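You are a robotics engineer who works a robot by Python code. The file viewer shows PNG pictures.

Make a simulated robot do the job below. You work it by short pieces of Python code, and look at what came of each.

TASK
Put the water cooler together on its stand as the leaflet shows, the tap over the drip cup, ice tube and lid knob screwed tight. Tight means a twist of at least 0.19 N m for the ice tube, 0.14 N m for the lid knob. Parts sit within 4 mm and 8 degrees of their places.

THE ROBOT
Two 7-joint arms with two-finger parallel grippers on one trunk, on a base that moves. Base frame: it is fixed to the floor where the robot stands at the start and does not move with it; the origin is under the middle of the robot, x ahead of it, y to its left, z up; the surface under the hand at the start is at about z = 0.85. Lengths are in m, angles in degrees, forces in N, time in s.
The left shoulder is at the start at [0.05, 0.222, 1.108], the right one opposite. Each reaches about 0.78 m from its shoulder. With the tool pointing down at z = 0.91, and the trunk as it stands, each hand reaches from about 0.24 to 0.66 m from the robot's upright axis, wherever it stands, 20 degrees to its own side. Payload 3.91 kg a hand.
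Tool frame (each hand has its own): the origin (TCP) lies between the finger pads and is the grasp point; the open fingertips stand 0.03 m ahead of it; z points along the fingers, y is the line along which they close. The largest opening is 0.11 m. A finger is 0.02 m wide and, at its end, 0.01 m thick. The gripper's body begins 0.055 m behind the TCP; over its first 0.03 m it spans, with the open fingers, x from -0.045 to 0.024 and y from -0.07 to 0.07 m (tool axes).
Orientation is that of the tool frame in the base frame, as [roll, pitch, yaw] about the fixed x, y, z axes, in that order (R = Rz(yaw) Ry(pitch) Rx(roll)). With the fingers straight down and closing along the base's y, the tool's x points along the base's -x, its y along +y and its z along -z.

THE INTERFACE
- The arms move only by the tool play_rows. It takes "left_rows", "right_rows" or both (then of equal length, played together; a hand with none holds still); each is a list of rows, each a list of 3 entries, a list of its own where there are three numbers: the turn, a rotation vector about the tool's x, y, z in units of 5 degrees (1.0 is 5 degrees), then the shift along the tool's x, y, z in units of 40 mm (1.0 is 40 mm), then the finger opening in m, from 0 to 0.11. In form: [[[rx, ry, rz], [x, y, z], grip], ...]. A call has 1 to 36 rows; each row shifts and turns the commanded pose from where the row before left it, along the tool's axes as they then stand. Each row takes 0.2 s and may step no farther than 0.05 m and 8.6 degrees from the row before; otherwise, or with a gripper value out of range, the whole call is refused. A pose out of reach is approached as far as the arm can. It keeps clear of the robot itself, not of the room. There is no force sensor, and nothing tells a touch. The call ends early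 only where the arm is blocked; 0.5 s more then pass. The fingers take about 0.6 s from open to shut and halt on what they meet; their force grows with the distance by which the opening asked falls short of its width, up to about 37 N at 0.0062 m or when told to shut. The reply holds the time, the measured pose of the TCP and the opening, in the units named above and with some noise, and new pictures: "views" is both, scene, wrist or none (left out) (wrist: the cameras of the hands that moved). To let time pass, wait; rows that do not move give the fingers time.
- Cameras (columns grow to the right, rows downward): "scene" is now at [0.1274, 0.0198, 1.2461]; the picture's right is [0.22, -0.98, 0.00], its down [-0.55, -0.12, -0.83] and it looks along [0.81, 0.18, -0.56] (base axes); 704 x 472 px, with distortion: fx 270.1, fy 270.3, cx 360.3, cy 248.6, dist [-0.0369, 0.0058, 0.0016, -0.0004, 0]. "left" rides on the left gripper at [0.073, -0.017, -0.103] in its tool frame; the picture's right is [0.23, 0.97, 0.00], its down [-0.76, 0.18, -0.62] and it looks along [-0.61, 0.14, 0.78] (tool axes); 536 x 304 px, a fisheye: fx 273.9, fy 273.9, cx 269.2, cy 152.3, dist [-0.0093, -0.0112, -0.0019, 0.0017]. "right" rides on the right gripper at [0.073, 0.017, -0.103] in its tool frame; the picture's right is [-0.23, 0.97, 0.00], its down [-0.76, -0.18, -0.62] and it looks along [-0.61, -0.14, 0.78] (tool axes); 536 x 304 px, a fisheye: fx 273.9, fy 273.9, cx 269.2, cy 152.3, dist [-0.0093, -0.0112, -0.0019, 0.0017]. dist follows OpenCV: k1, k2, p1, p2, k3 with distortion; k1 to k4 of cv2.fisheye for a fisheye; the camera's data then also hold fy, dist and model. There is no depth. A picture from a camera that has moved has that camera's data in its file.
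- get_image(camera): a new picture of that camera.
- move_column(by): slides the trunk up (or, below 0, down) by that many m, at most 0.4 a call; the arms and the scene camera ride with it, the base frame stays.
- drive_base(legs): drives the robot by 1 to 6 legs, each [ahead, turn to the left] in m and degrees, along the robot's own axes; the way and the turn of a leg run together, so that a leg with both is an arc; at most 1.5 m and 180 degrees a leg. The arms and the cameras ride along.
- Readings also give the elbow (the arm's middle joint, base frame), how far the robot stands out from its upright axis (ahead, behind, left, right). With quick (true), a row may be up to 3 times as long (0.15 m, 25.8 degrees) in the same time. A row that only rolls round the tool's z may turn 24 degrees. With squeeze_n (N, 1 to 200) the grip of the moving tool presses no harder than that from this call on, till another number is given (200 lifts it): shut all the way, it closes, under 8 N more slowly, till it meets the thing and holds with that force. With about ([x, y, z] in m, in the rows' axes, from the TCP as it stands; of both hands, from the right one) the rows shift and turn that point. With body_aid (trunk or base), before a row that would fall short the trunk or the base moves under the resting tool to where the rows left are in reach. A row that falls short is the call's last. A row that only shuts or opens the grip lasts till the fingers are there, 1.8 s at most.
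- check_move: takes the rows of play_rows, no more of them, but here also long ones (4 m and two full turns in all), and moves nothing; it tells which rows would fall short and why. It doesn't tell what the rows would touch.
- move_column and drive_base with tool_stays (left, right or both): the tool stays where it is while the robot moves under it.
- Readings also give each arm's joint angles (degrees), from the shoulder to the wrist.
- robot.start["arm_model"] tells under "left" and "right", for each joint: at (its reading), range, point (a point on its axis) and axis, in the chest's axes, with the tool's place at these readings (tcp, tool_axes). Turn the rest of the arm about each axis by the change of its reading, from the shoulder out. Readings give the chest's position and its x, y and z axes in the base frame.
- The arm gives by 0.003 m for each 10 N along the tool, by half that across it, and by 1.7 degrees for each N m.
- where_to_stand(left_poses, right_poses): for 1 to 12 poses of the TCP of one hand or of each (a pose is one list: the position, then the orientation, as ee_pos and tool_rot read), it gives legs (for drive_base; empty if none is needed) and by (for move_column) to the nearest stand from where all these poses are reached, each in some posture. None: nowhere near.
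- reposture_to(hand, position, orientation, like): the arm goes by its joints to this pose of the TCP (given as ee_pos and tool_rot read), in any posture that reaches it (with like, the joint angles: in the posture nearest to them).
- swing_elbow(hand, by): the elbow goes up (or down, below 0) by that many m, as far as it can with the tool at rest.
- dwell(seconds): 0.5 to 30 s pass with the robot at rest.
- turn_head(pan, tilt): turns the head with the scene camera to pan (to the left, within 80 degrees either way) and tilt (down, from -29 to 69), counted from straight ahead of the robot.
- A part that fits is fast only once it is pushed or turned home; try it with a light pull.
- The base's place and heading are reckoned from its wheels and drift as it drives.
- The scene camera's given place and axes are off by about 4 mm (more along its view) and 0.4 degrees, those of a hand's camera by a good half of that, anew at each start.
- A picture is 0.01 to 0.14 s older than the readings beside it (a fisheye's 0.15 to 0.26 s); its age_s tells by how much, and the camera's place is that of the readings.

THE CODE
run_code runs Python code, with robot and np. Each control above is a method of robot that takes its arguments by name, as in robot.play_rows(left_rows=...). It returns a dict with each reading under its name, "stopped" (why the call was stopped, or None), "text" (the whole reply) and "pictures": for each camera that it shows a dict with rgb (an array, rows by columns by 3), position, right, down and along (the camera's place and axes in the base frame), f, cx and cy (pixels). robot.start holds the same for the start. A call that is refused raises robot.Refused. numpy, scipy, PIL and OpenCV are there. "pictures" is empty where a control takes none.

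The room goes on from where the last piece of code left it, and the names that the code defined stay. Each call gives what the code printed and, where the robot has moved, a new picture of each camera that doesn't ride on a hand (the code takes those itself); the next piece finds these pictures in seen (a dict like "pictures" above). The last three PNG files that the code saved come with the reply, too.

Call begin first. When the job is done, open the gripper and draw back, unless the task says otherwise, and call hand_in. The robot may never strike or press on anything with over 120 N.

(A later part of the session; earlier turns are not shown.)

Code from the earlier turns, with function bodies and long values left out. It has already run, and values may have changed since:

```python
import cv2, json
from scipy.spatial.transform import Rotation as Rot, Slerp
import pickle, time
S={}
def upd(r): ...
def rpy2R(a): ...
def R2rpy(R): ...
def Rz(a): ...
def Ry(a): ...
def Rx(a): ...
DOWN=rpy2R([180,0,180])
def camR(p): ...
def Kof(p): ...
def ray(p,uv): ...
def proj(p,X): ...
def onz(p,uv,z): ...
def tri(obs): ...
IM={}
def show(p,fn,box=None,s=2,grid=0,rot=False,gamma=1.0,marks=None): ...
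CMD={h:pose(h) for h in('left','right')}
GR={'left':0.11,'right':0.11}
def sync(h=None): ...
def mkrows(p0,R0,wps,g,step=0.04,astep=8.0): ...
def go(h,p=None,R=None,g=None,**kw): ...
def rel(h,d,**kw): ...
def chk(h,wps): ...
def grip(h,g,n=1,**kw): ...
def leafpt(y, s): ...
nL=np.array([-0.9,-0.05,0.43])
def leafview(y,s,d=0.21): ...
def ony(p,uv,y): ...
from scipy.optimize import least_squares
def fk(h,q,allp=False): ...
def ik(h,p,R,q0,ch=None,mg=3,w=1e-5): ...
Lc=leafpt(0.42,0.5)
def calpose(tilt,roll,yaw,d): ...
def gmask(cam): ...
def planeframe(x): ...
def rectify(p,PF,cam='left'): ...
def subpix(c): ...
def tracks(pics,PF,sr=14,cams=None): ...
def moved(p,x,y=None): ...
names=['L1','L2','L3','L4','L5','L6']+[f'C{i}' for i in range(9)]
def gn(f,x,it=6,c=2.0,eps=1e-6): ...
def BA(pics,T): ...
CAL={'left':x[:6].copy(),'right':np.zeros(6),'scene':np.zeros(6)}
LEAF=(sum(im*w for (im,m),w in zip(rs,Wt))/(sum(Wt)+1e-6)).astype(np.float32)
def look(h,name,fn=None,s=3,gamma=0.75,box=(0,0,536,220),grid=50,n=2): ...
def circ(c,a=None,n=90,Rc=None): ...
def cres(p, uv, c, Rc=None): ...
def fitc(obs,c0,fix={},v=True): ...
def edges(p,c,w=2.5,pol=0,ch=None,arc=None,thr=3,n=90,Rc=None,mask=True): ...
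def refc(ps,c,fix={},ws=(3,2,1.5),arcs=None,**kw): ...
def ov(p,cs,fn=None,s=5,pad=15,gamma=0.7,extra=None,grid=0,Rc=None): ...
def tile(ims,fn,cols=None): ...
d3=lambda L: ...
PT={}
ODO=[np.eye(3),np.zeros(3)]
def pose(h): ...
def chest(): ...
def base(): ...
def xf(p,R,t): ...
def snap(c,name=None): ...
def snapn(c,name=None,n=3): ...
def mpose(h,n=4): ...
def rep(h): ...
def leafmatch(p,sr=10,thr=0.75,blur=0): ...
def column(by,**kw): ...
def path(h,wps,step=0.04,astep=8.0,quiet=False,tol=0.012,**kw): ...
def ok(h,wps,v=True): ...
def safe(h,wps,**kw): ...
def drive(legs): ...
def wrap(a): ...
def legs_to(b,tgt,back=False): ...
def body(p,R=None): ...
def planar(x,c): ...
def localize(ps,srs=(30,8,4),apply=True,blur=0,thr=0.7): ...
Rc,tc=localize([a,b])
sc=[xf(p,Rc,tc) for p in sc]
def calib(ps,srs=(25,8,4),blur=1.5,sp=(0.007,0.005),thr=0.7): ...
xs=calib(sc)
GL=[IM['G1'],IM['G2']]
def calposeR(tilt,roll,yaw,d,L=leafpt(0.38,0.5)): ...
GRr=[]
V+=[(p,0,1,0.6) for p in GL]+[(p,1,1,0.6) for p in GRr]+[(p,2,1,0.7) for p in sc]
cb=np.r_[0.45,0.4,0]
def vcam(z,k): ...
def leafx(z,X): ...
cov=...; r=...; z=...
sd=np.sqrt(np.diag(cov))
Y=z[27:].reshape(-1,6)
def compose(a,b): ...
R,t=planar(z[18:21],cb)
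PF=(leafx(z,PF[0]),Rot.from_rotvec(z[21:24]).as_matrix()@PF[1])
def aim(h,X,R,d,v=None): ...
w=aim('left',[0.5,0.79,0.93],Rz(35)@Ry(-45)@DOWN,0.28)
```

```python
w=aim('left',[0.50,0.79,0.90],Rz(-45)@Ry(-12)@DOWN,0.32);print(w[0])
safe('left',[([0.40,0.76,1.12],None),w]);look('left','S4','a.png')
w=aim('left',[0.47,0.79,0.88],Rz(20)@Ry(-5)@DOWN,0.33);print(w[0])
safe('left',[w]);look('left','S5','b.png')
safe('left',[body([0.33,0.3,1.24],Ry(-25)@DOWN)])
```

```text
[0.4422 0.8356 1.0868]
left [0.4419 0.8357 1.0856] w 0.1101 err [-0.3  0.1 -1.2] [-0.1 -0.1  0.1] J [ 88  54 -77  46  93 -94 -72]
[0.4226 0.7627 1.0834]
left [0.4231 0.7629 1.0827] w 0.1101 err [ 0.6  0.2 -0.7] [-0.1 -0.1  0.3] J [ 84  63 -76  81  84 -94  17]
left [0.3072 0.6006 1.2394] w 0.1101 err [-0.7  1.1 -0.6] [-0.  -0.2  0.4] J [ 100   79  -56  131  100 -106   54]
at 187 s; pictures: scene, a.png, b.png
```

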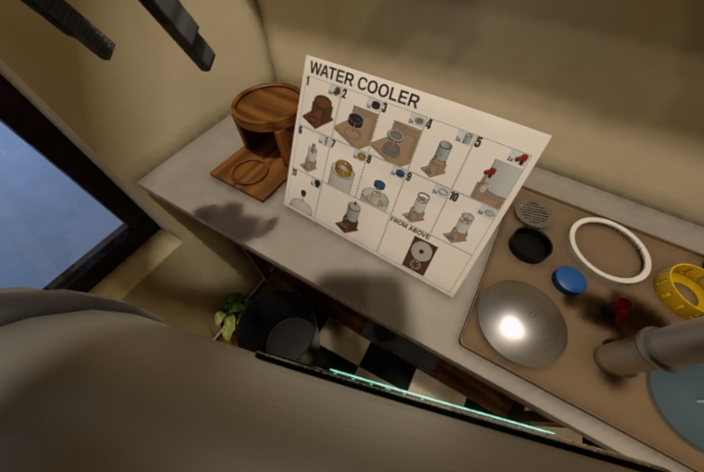

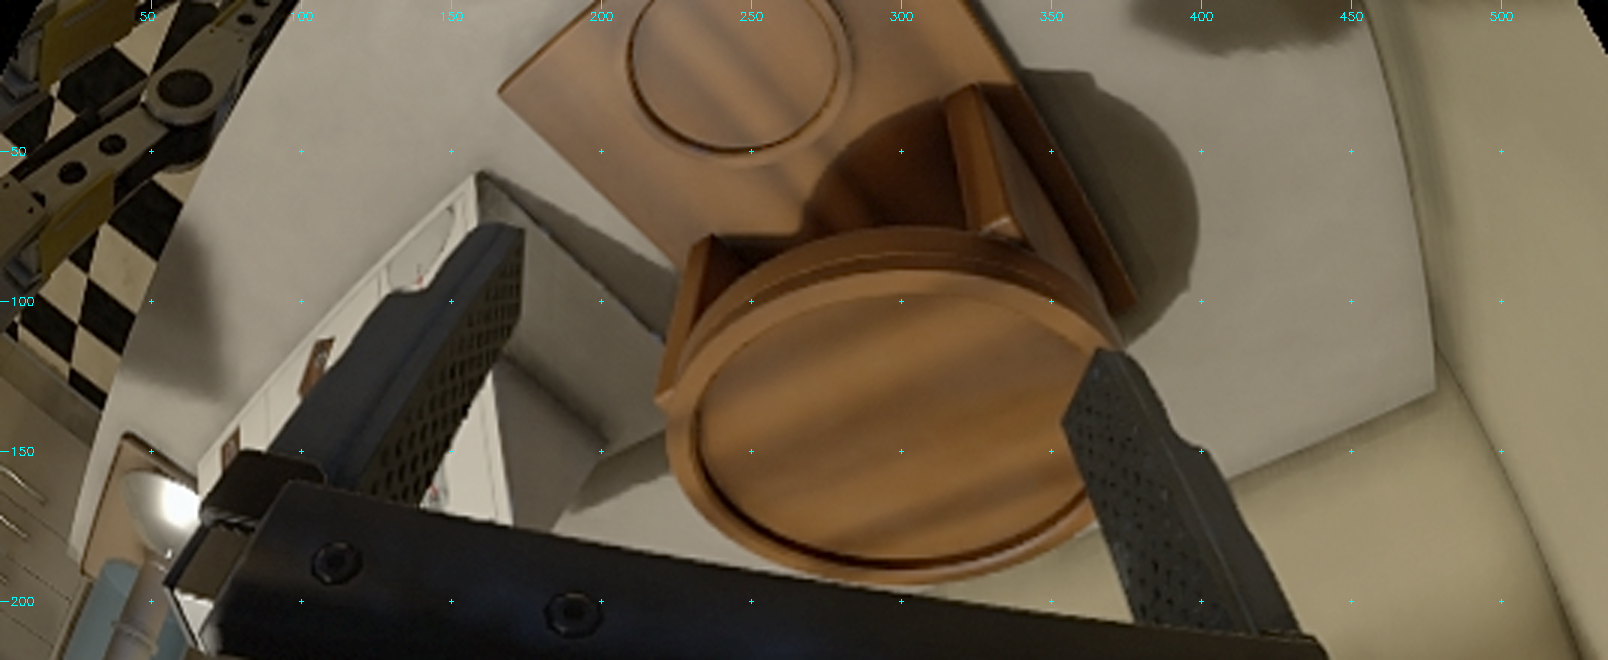

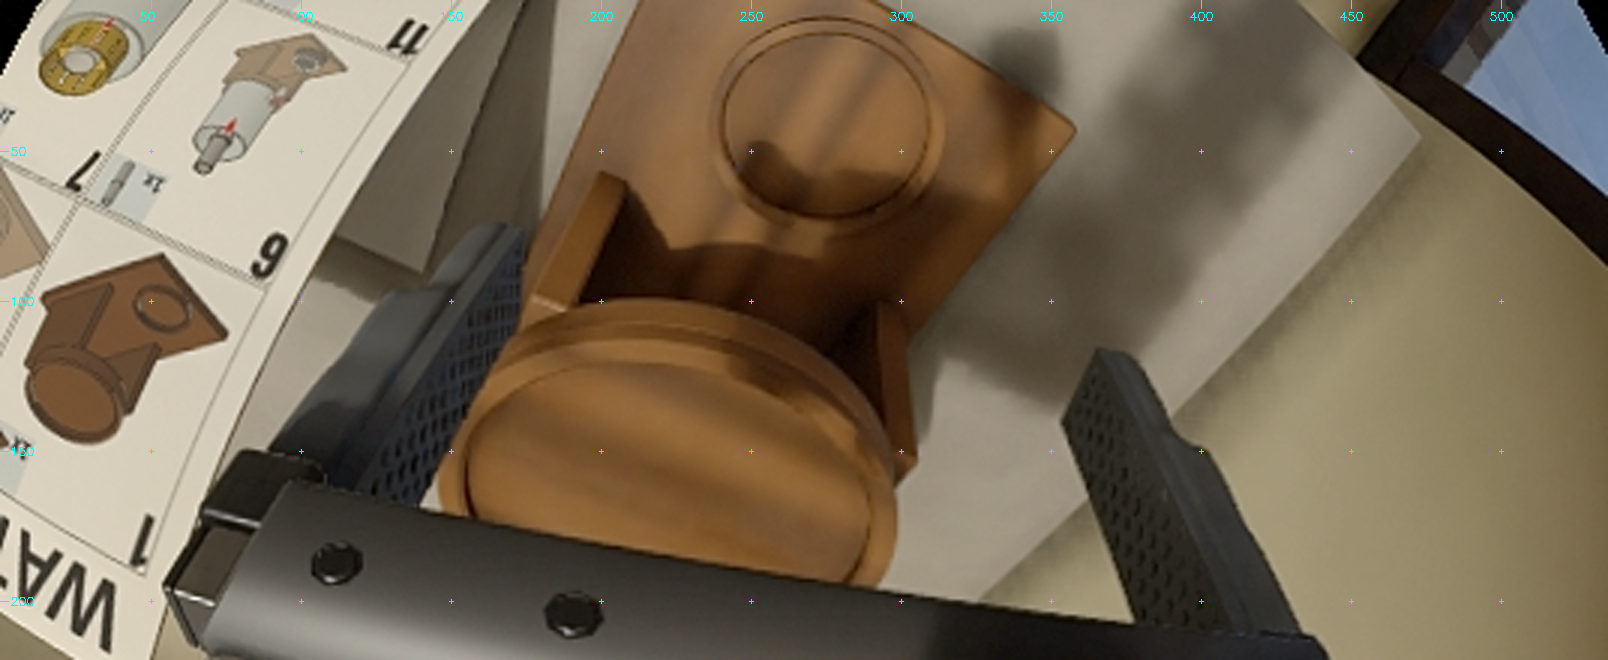

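```python
S1,S2,S3,S4,S5=[IM[f'S{i}'] for i in range(1,6)]
so=fitc([(S2,d3([(505,130),(540,230),(640,330),(800,381),(960,335),(1050,250),(1076,160),(1050,50)])),(S4,d3([(667,440),(720,528),(900,584),(1040,555)])),(S3,d3([(560,372),(700,405),(820,416),(880,405)])),(S5,d3([(438,485),(897,520),(880,578)]))],[0.57,0.8,0.98,0.087])
sf=fitc([(S2,d3([(543,140),(580,245),(680,325),(800,352),(920,325),(1010,255),(1041,160)])),(S4,d3([(700,440),(750,515),(900,559),(1020,535)])),(S3,d3([(560,352),(700,386),(800,397)])),(S5,d3([(468,480),(870,530)]))],[0.57,0.8,0.975,0.077])
rf=fitc([(S1,d3([(695,100),(730,165),(830,202),(920,175),(953,115)])),(S4,d3([(631,60),(660,122),(735,149),(810,120),(839,60)])),(S3,d3([(840,28),(945,56),(1030,38)])),(S5,d3([(721,120),(760,200),(825,215),(900,190),(931,125),(820,33)]))],[0.45,0.78,0.865,0.043])
print(tri([(S1,d3((1145,95))),(S3,d3((1205,76))),(S5,d3((1076,131)))]))
print(tri([(S1,d3((498,415))),(S3,d3((570,205))),(S5,d3((533,296)))]))
print('table corner',tri([(S1,d3((1598,82))),(S3,d3((1522,205))),(S5,d3((1421,137)))]))
print(onz(S4,d3([(498,93),(670,265),(1010,70),(1122,312)]),0.863),onz(S5,d3([(1076,131),(915,335),(640,5),(550,205)]),0.863))
tile([ov(S2,[so,sf],s=4),ov(S4,[so,sf],s=4),ov(S1,[rf],s=6),ov(S5,[rf],s=6)],'a.png',2)
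```

```text
circle [0.5685 0.7931 0.9858 0.0862] med px 0.42 n 19
circle [0.5709 0.7942 0.9782 0.0775] med px 0.37 n 16
circle [0.4503 0.7839 0.8639 0.0417] med px 0.44 n 19
(array([0.3904, 0.8686, 0.8629]), [array([ 0.7, -0.6]), array([-0.6,  0.4]), array([-0.3, -0.1])])
(array([0.5176, 0.7141, 0.9637]), [array([ 0.6, -0. ]), array([-0.3,  0.3]), array([-0.3, -0.3])])
table corner (array([0.2645, 1.0187, 0.8474]), [array([0.6, 0.4]), array([-0.4, -0.3]), array([-0.1, -0.3])])
[[0.4026 0.6921 0.863 ]
 [0.5197 0.6977 0.863 ]
 [0.5071 0.8783 0.863 ]
 [0.6528 0.8788 0.863 ]] [[0.3903 0.869  0.863 ]
 [0.5138 0.8775 0.863 ]
 [0.4448 0.6944 0.863 ]
 [0.5449 0.701  0.863 ]]
at 187 s; pictures: a.png
```

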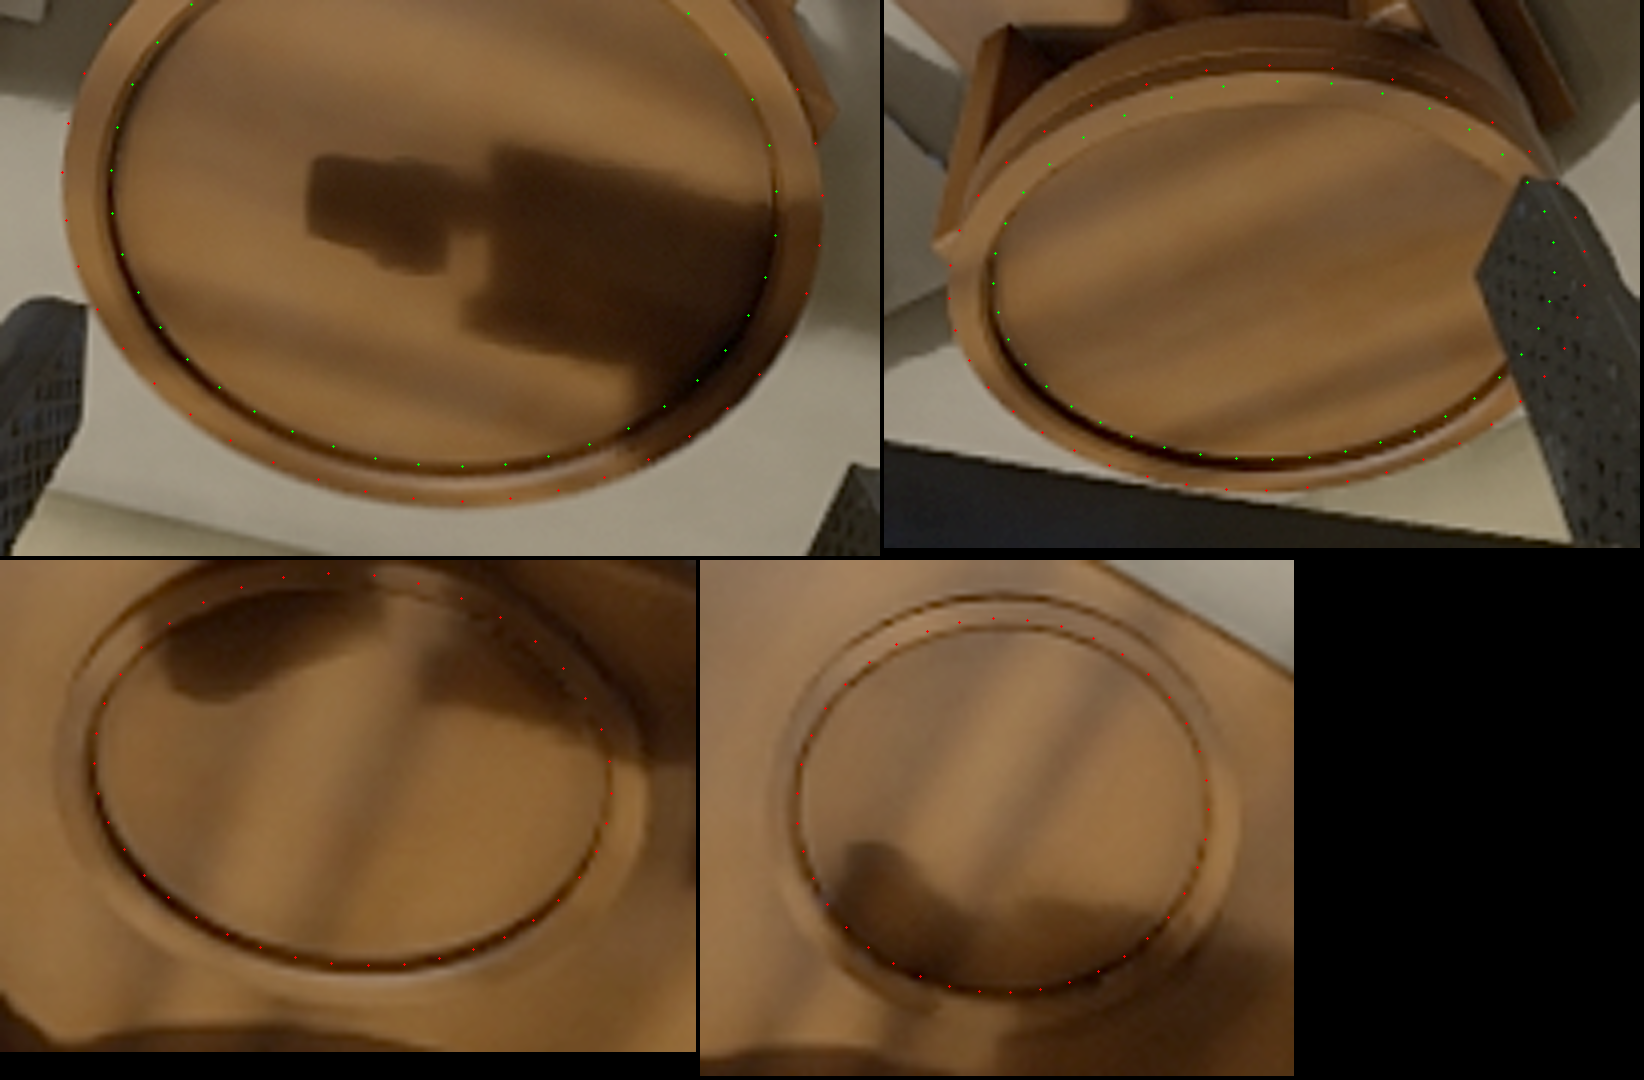

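```python
so=refc([S2,S4,S5,S3],so,ws=(2.5,2,1.5),arcs=[None,None,None,(-60,100)])
go('right',[0.55,0.06,1.13],Rz(30)@Ry(-20)@DOWN)
w=aim('right',[0.67,0.15,0.865],Rz(40)@Ry(-22)@DOWN,0.27);print(w[0])
safe('right',[w]);look('right','Q1','a.png');print(S['right_elbow'])
```

```text
circle [0.5699 0.7935 0.9871 0.0862] med px 0.29 n 206
right [0.5513 0.0598 1.1299] w 0.11 err [ 1.3 -0.2 -0.1] [0.2 0.  0. ] J [ 132   79 -118  131  -89   80 -138]
[0.6123 0.1076 0.9989]
right [0.6133 0.1073 1.0008] w 0.11 err [ 1.  -0.3  1.9] [0.1 0.2 0.2] J [ 109   65 -124  116 -104   53 -144]
[0.4434, -0.1822, 1.272]
at 191 s; pictures: scene, a.png
```

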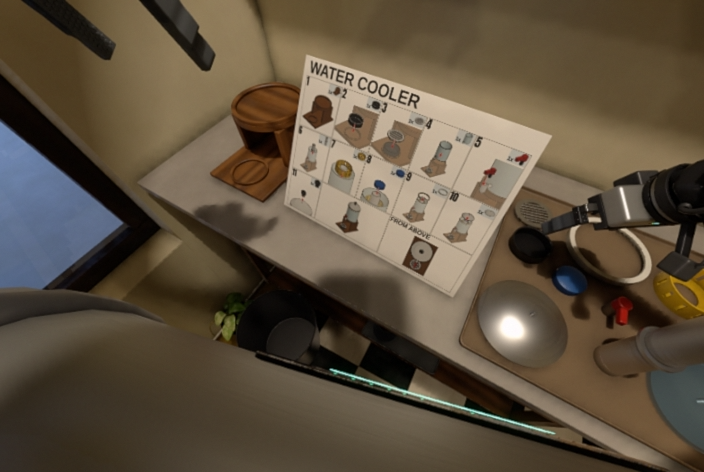

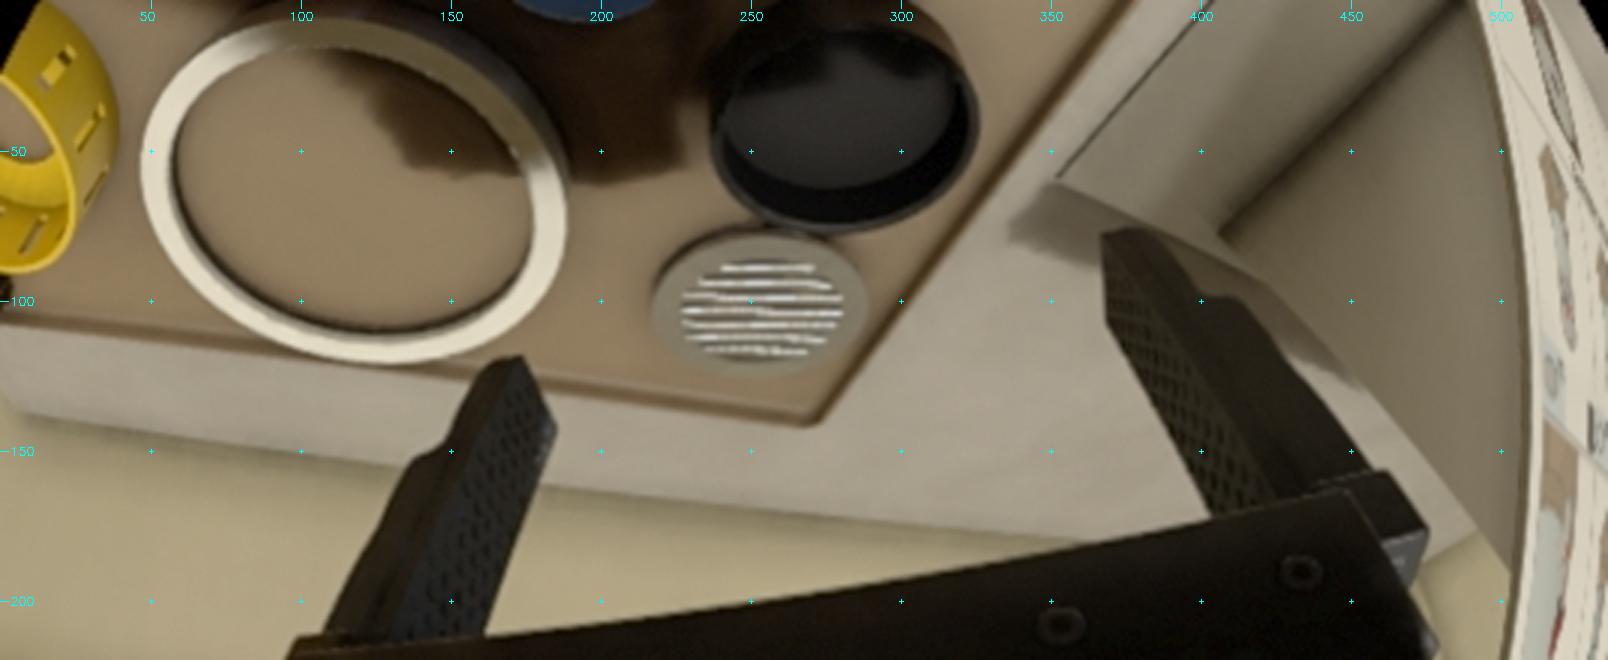

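```python
def boxpts(x,y,z,d=0.01):
    g=[np.linspace(a,b,max(2,int(np.ceil((b-a)/d))+1)) for a,b in(x,y,z)]
    return np.array(np.meshgrid(*g)).reshape(3,-1).T
def handpts(h,w):
    sg=-1 if h=='left' else 1;P={}
    f=np.vstack([boxpts((-.01,.01),(w/2,w/2+.0115),(0.005,.03),0.005),boxpts((-.01,.01),(w/2,w/2+.018),(-.055,0.005))])
    P['fing']=np.vstack([f,f*[1,-1,1]])
    P['body']=np.vstack([boxpts((-.045,.024),(-.072,.072),(-.085,-.055),.012),boxpts((-.045,.037),(-.062,.062),(-.125,-.085),.015)])
    a=np.linspace(0,2*np.pi,16,endpoint=False)
    P['wrist']=np.vstack([np.c_[.047*np.cos(a),.047*np.sin(a),z+0*a] for z in np.linspace(-.235,-.125,7)])
    P['cam']=np.vstack([boxpts((.06,.105),(sg*.019-.022,sg*.019+.022),(-.135,-.09),.015),boxpts((.05,.095),(sg*.02-.005,sg*.02+.005),(-.165,-.135),.015)])
    return P
def sd_cyl(X,c,r,z0,z1,ri=None):
    rr=np.hypot(X[:,0]-c[0],X[:,1]-c[1]);a=rr-r if ri is None else np.maximum(rr-r,ri-rr);b=np.maximum(z0-X[:,2],X[:,2]-z1)
    return np.minimum(np.maximum(a,b),0)+np.hypot(np.maximum(a,0),np.maximum(b,0))
def sd_box(X,o,R,lo,hi):
    L=(X-o)@R;d=np.maximum(np.array(lo)-L,L-np.array(hi));return np.minimum(d.max(1),0)+np.linalg.norm(np.maximum(d,0),axis=1)
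SEAT=np.array([0.5695,0.793]);RING=np.array([0.4503,0.7839]);SY=3.9;RS=Rz(SY);RW=Rz(5.3)
OB={'table':('b',np.array([0.2645,1.0187,0.85]),RW,(0,-1.32,-0.04),(0.62,0.05,0)),
'tray':('b',np.array([0.389,0.178,0.85]),RW,(-.005,-0.47,-0.01),(0.44,0.005,0.004)),
'leaflet':('b',PF[0],PF[1],(-0.012,0,-0.002),(0.412,0.315,0.004)),
'leafback':('b',np.array([0.45,0.225,0.85]),Rz(3.1),(0.06,0,0),(0.18,0.42,0.09)),
'shelf':('b',np.array([0.6348,1.0731,1.496]),RW,(0,-1.35,0),(0.3,0,0.3)),
'wall':('b',np.array([0.885,0.938,0]),RW,(0,-2,0),(1,2,3)),
'wallL':('b',np.array([0.046,1.009,0]),RW,(-2,0,0),(2,1,3)),
'plate':('b',np.r_[SEAT,0.85],RS,(-.174,-.089,0),(.09,.089,.012)),
'legs':('b',np.r_[SEAT,0.85],RS,(-.058,-.076,0),(.06,.076,.114)),
'seat':('c',SEAT,0.0865,0.962,0.987),
'cup':('c',(0.6417,0.1454),0.041,0.85,0.873),'grate':('c',(0.7293,0.1611),0.041,0.85,0.869),'blue':('c',(0.6074,0.055),0.029,0.85,0.872),
'gasket':('c',(0.7286,0.0023),0.08,0.85,0.872,0.069),'yellow':('c',(0.707,-0.1425),0.051,0.85,0.897),'jar':('c',(0.5136,-0.176),0.076,0.85,1.022,0.072),
'tube':('c',(0.4958,-0.0425),0.031,0.85,1.04),'lid':('c',(0.4753,0.1061),0.081,0.85,0.90),'handle':('c',(0.595,-0.03),0.03,0.85,0.905),'knob':('c',(0.785,-0.175),0.018,0.85,0.89)}
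def sd(o,X): return sd_box(X,*o[1:]) if o[0]=='b' else sd_cyl(X,*o[1:])
def clear(h,wps,skip=(),held=None,start=None,q=None,lim=0.03,arm=True):
    p,R=start if start else CMD[h];g=GR[h];q=np.array(S[h+'_joint angles'] if q is None else q,float);best={};c,C=chest();worst=0
    for w in wps:
        p1=np.array(w[0],float);R1=w[1] if w[1] is not None else R;g1=w[2] if len(w)>2 and w[2] is not None else g
        rv=Rot.from_matrix(R.T@R1).as_rotvec();n=max(1,int(max(np.linalg.norm(p1-p)/0.015,np.linalg.norm(rv)/0.12)))
        for i in range(1,n+1):
            pi=p+(p1-p)*i/n;Ri=R@Rot.from_rotvec(rv*i/n).as_matrix()
            Pp={k:(pi+v@Ri.T,0) for k,v in handpts(h,g+(g1-g)*i/n).items()}
            if held is not None: Pp['held']=(pi+held@Ri.T,0)
            if arm and (i%3==0 or i==n):
                q,e=ik(h,pi,Ri,q,mg=0.5);worst=max(worst,e);pts=[c+C@x for x in fk(h,q,True)[2]]
                Pp['arm']=(np.vstack([np.linspace(pts[3],pts[5],10),np.linspace(pts[1],pts[3],10)]),0.055)
            for on,o in OB.items():
                if on in skip: continue
                for k,(X,r) in Pp.items():
                    d=sd(o,X).min()-r
                    if d<best.get((on,k),9): best[(on,k)]=d
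        p,R,g=p1,R1,g1
    print('clear mm:',', '.join(f'{a}/{b} {d*1000:.0f}' for (a,b),d in sorted(best.items(),key=lambda t:t[1]) if d<lim),'| ik',round(worst,4),q.round())
    return min(best.values())
Q1=IM['Q1'];T1,T2,T3=IM['T1'],IM['T2'],IM['T3']
cup=refc([Q1,T2,T3,T1],PT['cup'],ws=(2,1.5),arcs=[(-70,130),(-100,100),(-120,70),(-100,100)])
gr=refc([Q1,T2,T3,T1],PT['grate'],ws=(2,1.5))
tile([ov(p,[cup,gr,[*cup[:2],0.853,cup[3]]],s=5) for p in(Q1,T2,T3)],'a.png')
def ortho(p,c,z,half=0.05,res=0.0002,yaw=0):
    a=np.arange(-half,half,res);U,Vv=np.meshgrid(-a,-a);X=np.c_[Vv.ravel(),U.ravel(),0*U.ravel()]@Rz(yaw).T+[c[0],c[1],z]
    uv=proj(p,X).reshape(len(a),len(a),2).astype(np.float32);return cv2.remap(p['rgb'],uv[...,0],uv[...,1],cv2.INTER_CUBIC)
tile([ortho(p,gr,gr[2]) for p in(Q1,T2,T3)],'b.png')
```

```text
circle [0.6367 0.1441 0.8782 0.0399] med px 0.32 n 282
circle [0.7308 0.1622 0.8668 0.0411] med px 0.36 n 274
at 191 s; pictures: a.png, b.png
```

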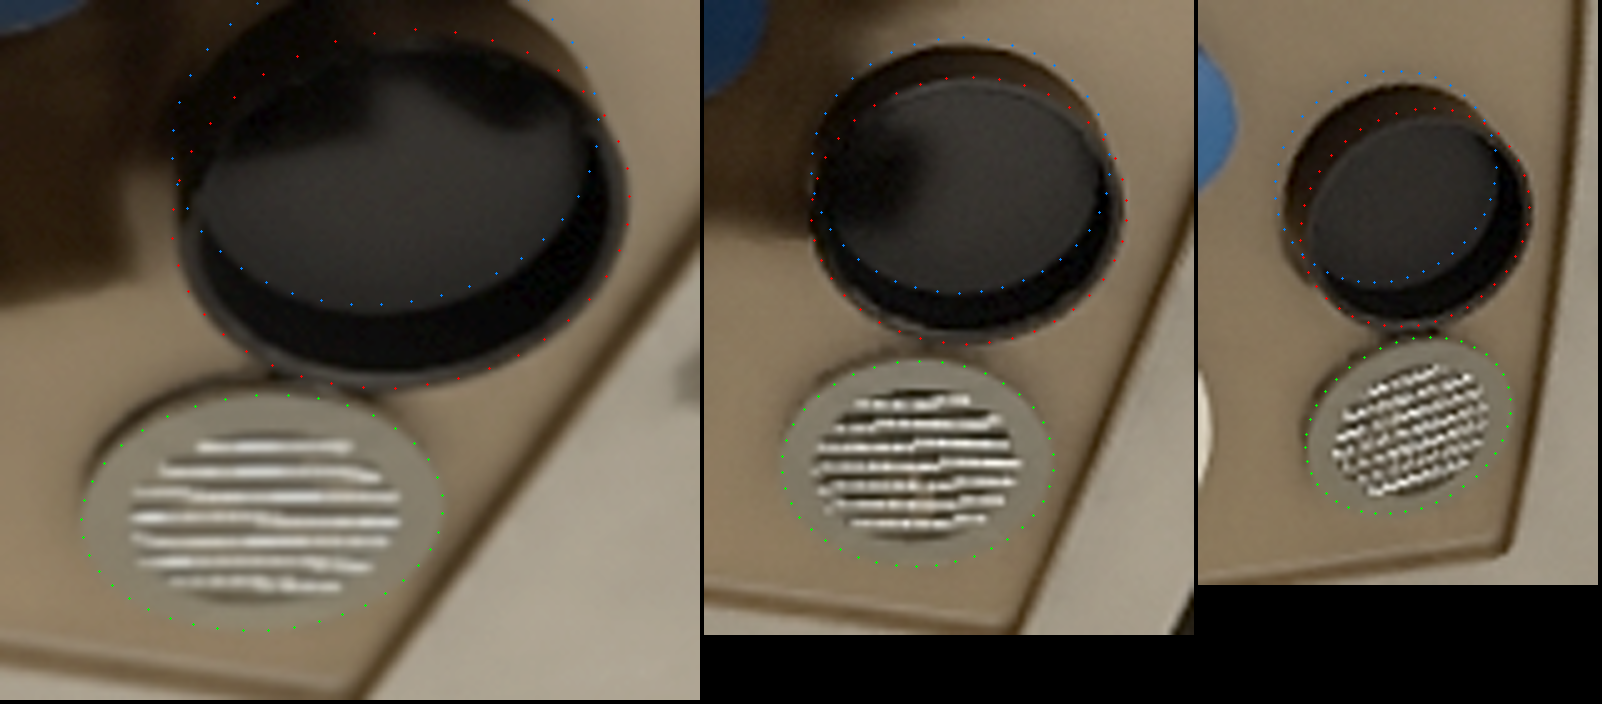

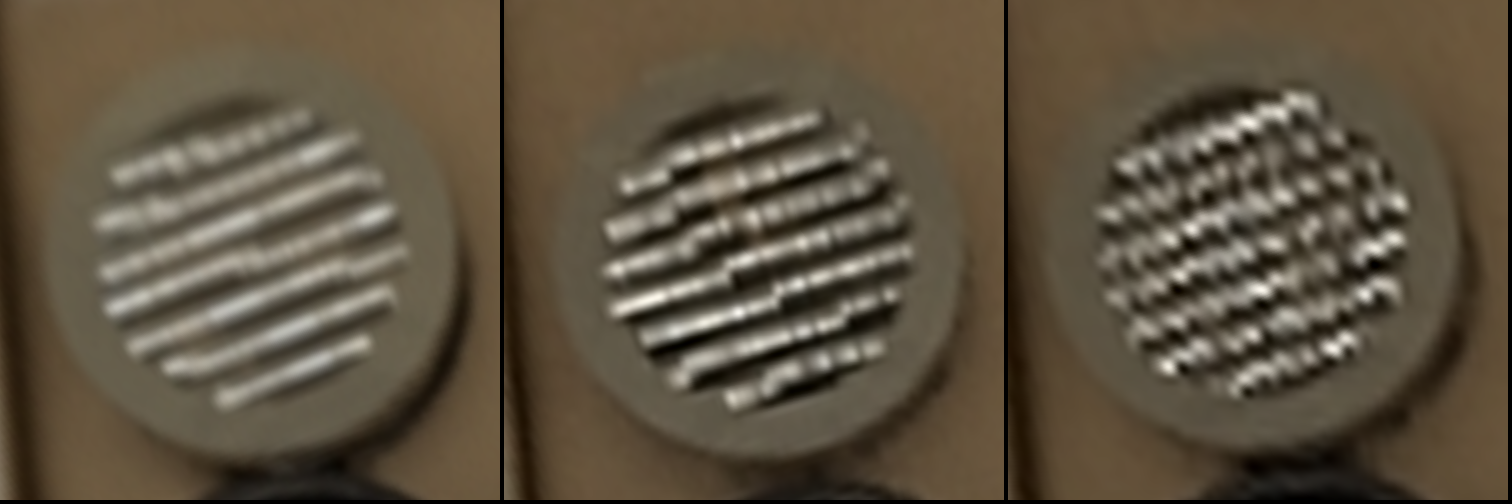

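```python
def farang(p,c): return np.degrees(np.arctan2(c[1]-p['position'][1],c[0]-p['position'][0]))
def fitcyl(ps,c,fix={},ws=(3,2,1.5),span=75,use=None,v=True,**kw):
    # c = x,y,r,z0,z1 ; silhouette: far arc of top, near arc of bottom
    c=np.array(c,float)
    for k in fix:c[k]=fix[k]
    fr=[i for i in range(5) if i not in fix]
    top=lambda c:[c[0],c[1],c[4],c[2]];bot=lambda c:[c[0],c[1],c[3],c[2]]
    for w in ws:
        E=[]
        for p in ps:
            a=farang(p,c);E.append((p,edges(p,top(c),w,arc=(a-span,a+span),n=40,**kw),edges(p,bot(c),w,arc=(a+180-span,a+180+span),n=40,**kw)))
        def f(x):
            d=c.copy();d[fr]=x;return np.concatenate([cres(p,e,g(d)) for p,e1,e2 in E for e,g in((e1,top),(e2,bot)) if len(e)])
        s=least_squares(f,c[fr],loss='cauchy',f_scale=0.4,x_scale=0.001);c[fr]=s.x
    if v: print('cyl',c,'med',np.median(np.abs(s.fun)).round(2),len(s.fun))
    return c
def ovc(p,c,**kw): return ov(p,[[c[0],c[1],c[4],c[2]],[c[0],c[1],c[3],c[2]]],**kw)
cupc=fitcyl([Q1,T1,T2,T3],[0.639,0.145,0.040,0.854,0.876],pol=1)
tile([ovc(p,cupc) for p in(Q1,T1,T2,T3)],'a.png')
OB['cup']=('c',cupc[:2],0.04,0.85,0.877);OB['grate']=('c',gr[:2],0.041,0.85,0.868)
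def tool(yaw,tilt,roll=0): return Rz(yaw)@Ry(-tilt)@DOWN@Rz(roll)
def gp(X,R,d): return np.array(X,float)-R[:,2]*d   # TCP such that X lies d ahead of it
for yaw in(10,25,40,55):
    R=tool(yaw,25);g=gp([*cupc[:2],0.871],R,0.023)
    print(yaw,g,g[2]+R[2]@[0.01,0,0.03]);clear('right',[(g+[0,0,0.06],R,0.098),(g,R)],skip=('cup',))
```

```text
cyl [0.6364 0.1439 0.039  0.857  0.8805] med 0.34 266
10 [0.6269 0.1423 0.8918] 0.8604296628733364
clear mm: tray/fing 6, blue/fing 10, table/fing 10, leaflet/body 22, leafback/body 23, leafback/fing 24, lid/cam 29, gasket/fing 29 | ik 0.0 [  88.   48. -122.  106. -132.   55.  -91.]
25 [0.6276 0.1398 0.8918] 0.8604296628733364
clear mm: tray/fing 6, table/fing 10, blue/fing 21, gasket/fing 27, leafback/fing 28, lid/cam 29, leafback/body 30 | ik 0.0 [  89.   51. -123.  106. -130.   46. -109.]
40 [0.629  0.1377 0.8918] 0.8604296628733364
clear mm: tray/fing 6, table/fing 10, gasket/fing 24, lid/cam 29 | ik 0.0 [  90.   54. -125.  105. -122.   38. -130.]
55 [0.6309 0.136  0.8918] 0.8604296628733364
clear mm: tray/fing 6, table/fing 10, grate/fing 16, gasket/fing 24, lid/fing 25, lid/cam 29 | ik 0.0 [  91.   55. -126.  101. -108.   32. -158.]
at 191 s; pictures: a.png
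```

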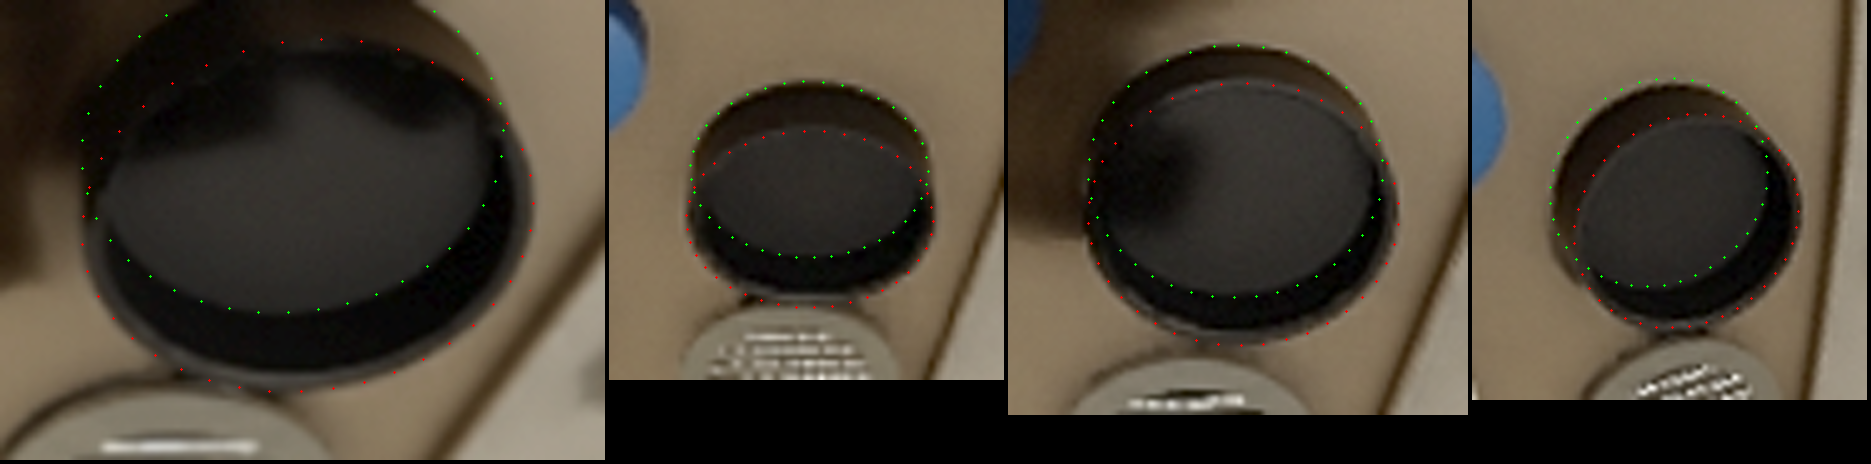

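```python
R=tool(32,25);g=gp([*cupc[:2],0.871],R,0.023)
w=[(g+[-0.005,0,0.085],R,0.098)]
clear('right',w);safe('right',w);Q2=look('right','Q2',n=4)
w=[(g+[0,0,0.04],R,0.098)]
safe('right',w);Q3=look('right','Q3',n=4)
cupc=fitcyl([Q1,Q2,Q3,T2],cupc,pol=1)
tile([ovc(p,cupc,s=4) for p in(Q1,Q2,Q3)],'a.png')
show(Q3,'b.png',s=3,box=(0,0,536,220),gamma=0.7)
```

```text
clear mm: leaflet/body 25 | ik 0.0 [ 102.   57. -122.  114. -115.   51. -124.]
right [0.6242 0.1389 0.9784] w 0.098 err [1.  0.1 1.6] [ 0.3 -0.3 -0.1] J [ 103   58 -123  114 -115   50 -124]
right [0.6301 0.1388 0.9327] w 0.098 err [1.9 0.  0.9] [ 0.2 -0.2  0.1] J [  96   55 -124  110 -121   45 -121]
cyl [0.6354 0.1427 0.0392 0.8608 0.8818] med 0.18 184
at 197 s; pictures: scene, a.png, b.png
```

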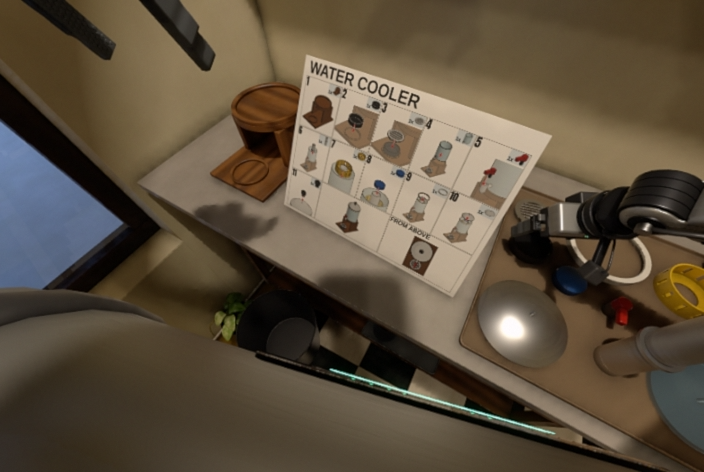

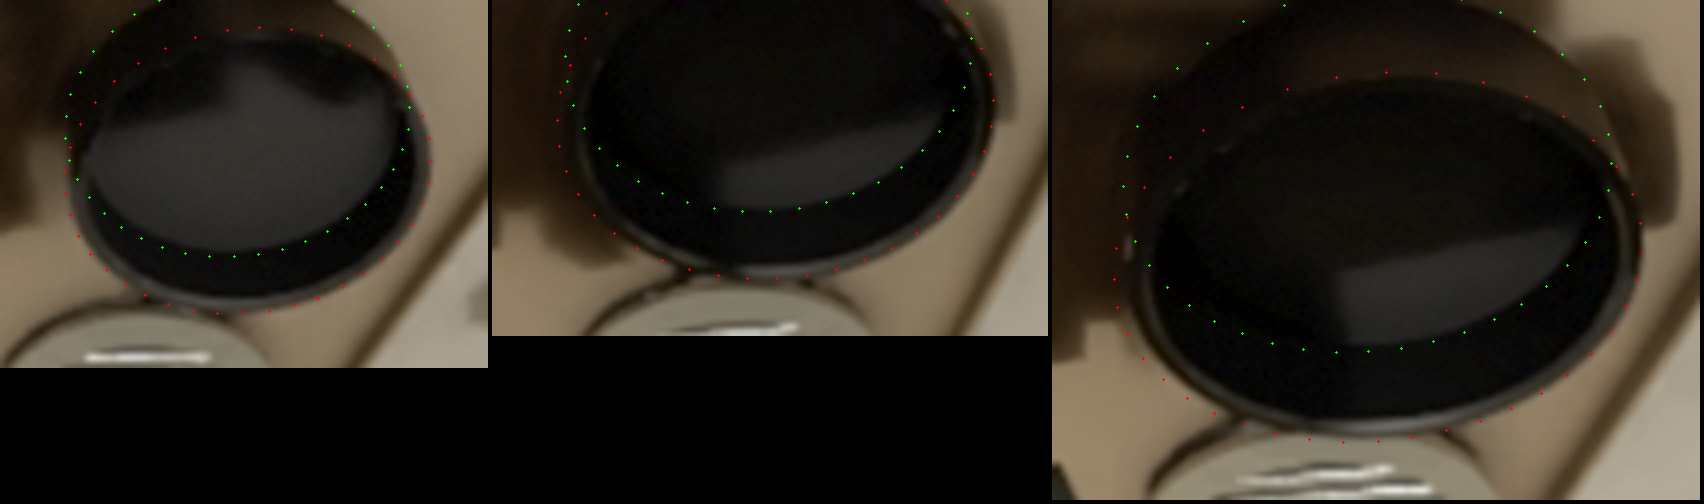

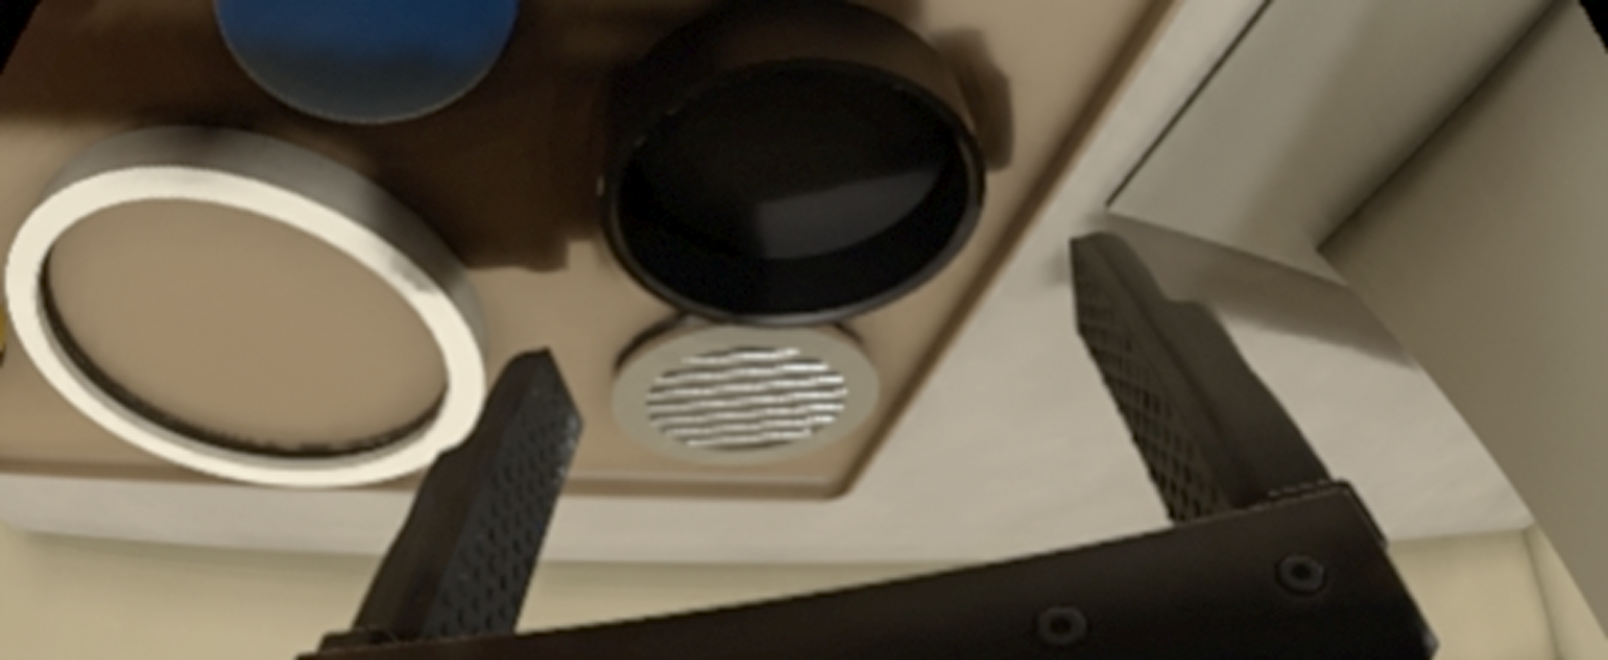

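```python
o3=d3([(605,200),(640,270),(700,312),(790,325),(880,303),(950,255),(986,185),(940,100),(820,58),(700,92)])
o1=d3([(711,135),(740,198),(835,234),(930,205),(980,125),(940,52)])
o2=d3([(865,125),(885,175),(955,207),(1030,178),(1053,125),(955,47)])
c1=fitc([(Q3,o3),(Q1,o1),(T2,o2)],[0.639,0.145,0.876,0.039])
c2=refc([Q3,Q1,Q2,T2],c1,ws=(1.5,1.2),arcs=[(-60,110)]*3+[(-90,90)],pol=1)
gk=refc([Q3,Q1,T2,T3],PT['gasket'],ws=(3,2,1.5),pol=-1)
for p in(Q3,Q1,T2,T3,T1): refc([p],gk,fix={2:gk[2]},ws=(2,1.5),pol=-1)
tile([ov(p,[c2,[*c2[:2],0.854,c2[3]]],s=4,gamma=0.5) for p in(Q1,Q2,Q3)],'a.png')
```

```text
circle [0.6384 0.1458 0.8773 0.0389] med px 0.44 n 22
circle [0.6367 0.1442 0.8797 0.0394] med px 0.24 n 273
circle [0.7309 0.003  0.8678 0.0804] med px 0.28 n 305
circle [0.731  0.0034 0.8678 0.0802] med px 0.05 n 55
circle [0.7306 0.0032 0.8678 0.0804] med px 0.07 n 87
circle [0.7305 0.0016 0.8678 0.0805] med px 0.09 n 78
circle [0.7326 0.0039 0.8678 0.0807] med px 0.08 n 83
circle [0.73   0.0026 0.8678 0.0804] med px 0.09 n 72
at 197 s; pictures: a.png
```

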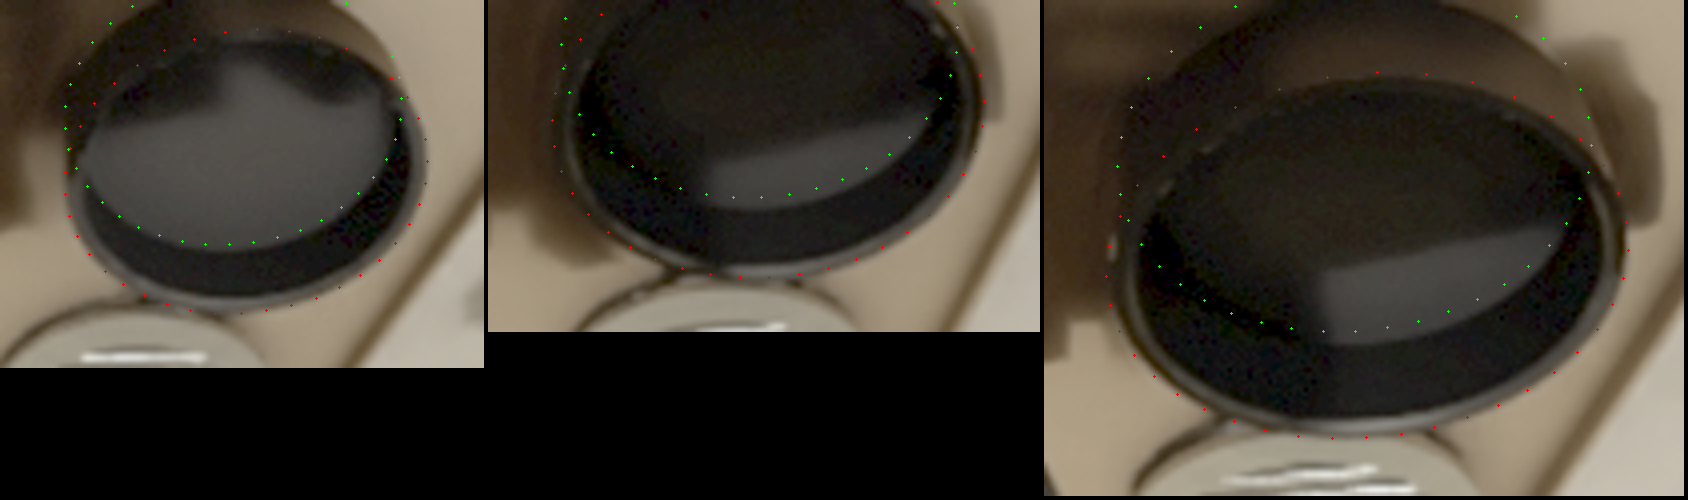

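```python
def fine(h,p,R=None,n=3,it=2,**kw):
    # go, then correct by the averaged readings
    R=CMD[h][1] if R is None else R
    for i in range(it):
        go(h,p,R,quiet=True,**kw);m=mpose(h,n);e=m[0]-p;a=Rot.from_matrix(m[1]@R.T).as_rotvec(degrees=True)
        if np.linalg.norm(e)>0.004: print('large error',e);break
        CMD[h]=m
        if np.linalg.norm(e)<0.0006 and np.linalg.norm(a)<0.25: break
    else: go(h,p,R,quiet=True,**kw)
    print('fine',np.round(e*1000,1),np.round(a,2))
CUP0=np.array([0.6375,0.145,0.854])
g=gp([*CUP0[:2],0.874],R,0.023)
fine('right',g+[0,0,0.03],R)
go('right',g,R,step=0.01)
grip('right',0.0,squeeze_n=20)
p=look('right','K1',n=3);TP=(p['rightP'],p['rightR'])
HELD=(TP[1].T@(CUP0-TP[0]),TP[1].T)   # object origin and axes in the tool frame
rel('right',[0,0,0.06],step=0.015)
p2=look('right','K2',n=2)
tile([show(p,None,s=2,box=(100,0,450,220),gamma=0.6),show(p2,None,s=2,box=(100,0,450,220),gamma=0.6)],'a.png')
```

```text
fine [-0.8  0.7 -0. ] [-0.01  0.19  0.11]
right [0.629  0.1401 0.8939] w 0.098 err [-0.2  0.3 -0.9] [0.  0.1 0.1] J [  90   52 -124  106 -126   42 -118]
grip right 0.0788
right [0.6292 0.1405 0.9532] w 0.0788 err [-0.   0.7 -1.6] [-0.   0.2  0.1] J [  98   56 -122  112 -118   48 -124]
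at 207 s; pictures: scene, a.png
```

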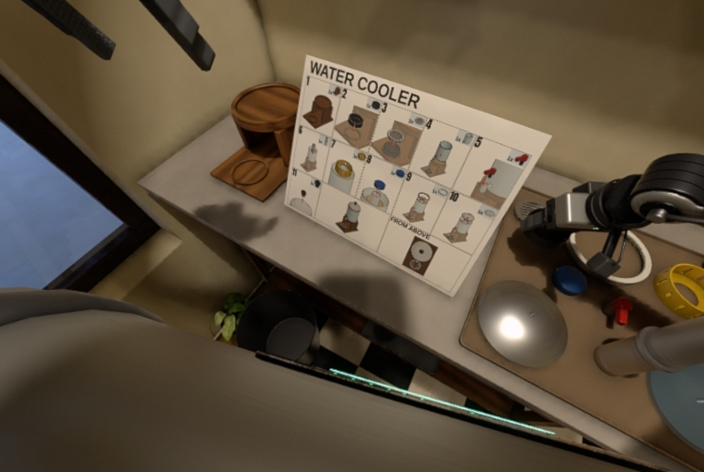

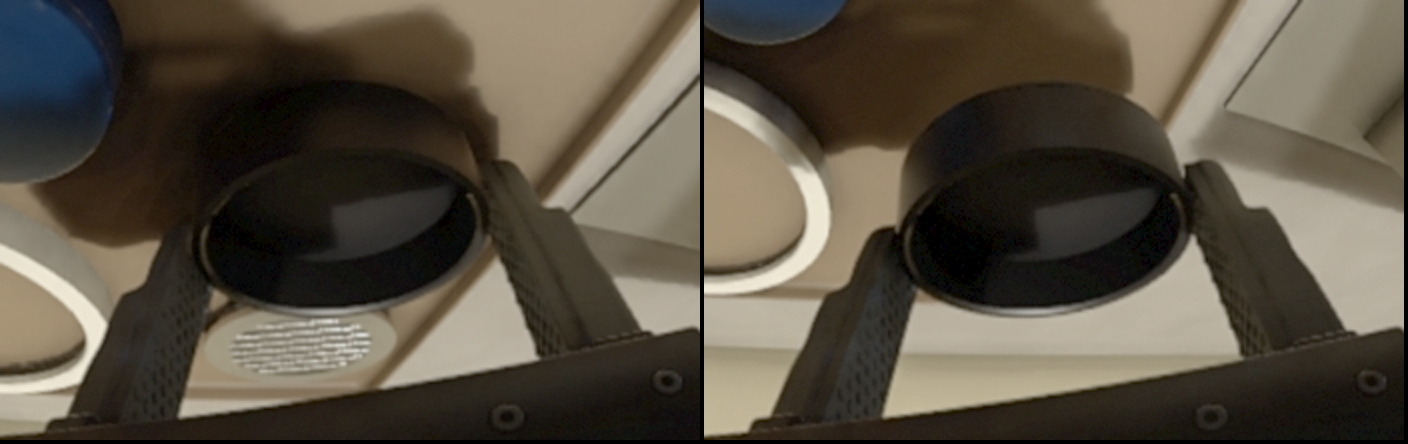

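```python
def objpic(p,h='right',H=None):
    H=H or HELD;Ro=p[h+'R']@H[1];o=p[h+'P']+p[h+'R']@H[0];return xf(p,Ro.T,-Ro.T@o)
q=objpic(IM['K2'])
c=fitcyl([q],[0,0,0.04,0,0.025],fix={2:0.04},pol=1,span=70,ws=(4,3,2,1.5))
tile([ovc(q,c,s=4,gamma=0.5)],'a.png')
del OB['cup']
w=[([0.60,0.10,1.12],None),body([0.36,-0.2,1.24],tool(10,25))]
clear('right',w);safe('right',w)
safe('left',[body([0.33,0.22,1.24],tool(0,25))])
upd(robot.turn_head(pan=0,tilt=45))
def via(b,t):
    u=np.array([np.cos(np.radians(b[2])),np.sin(np.radians(b[2]))]);v=np.array([np.cos(np.radians(t[2])),np.sin(np.radians(t[2]))])
    s=np.linalg.solve(np.c_[u,v],np.array(t[:2])-b[:2]);return [[s[0],0],[0,wrap(t[2]-b[2])],[s[1],0]]
B=np.array([0.07,0.41,57.])
L=via(base(),B);print(L);L[2][0]-=0.1
drive(L)
```

```text
cyl [0.0024 0.0018 0.04   0.003  0.0251] med 0.14 80
clear mm: leaflet/body 30 | ik 0.0 [ 137.   60. -101.  128.  -75.   86. -122.]
right [0.5087 0.1428 1.239 ] w 0.0788 err [-1.3  1.6 -1. ] [-0.3 -0.2 -0.1] J [ 138   60 -102  128  -74   86 -122]
left [0.3354 0.5264 1.2409] w 0.1101 err [-0.3  1.9  0.9] [-0.  -0.1  0.4] J [ 106   62  -62  134  101 -107   73]
[[np.float64(-0.23496707665306493), 0], [0, np.float64(36.62764482102932)], [np.float64(0.34388006878104743), 0]]
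drive stopped in leg 3: the robot was blocked; the commanded pose is now the measured one  [-0.0047  0.3043 58.0724]
at 224 s; pictures: scene, a.png
```

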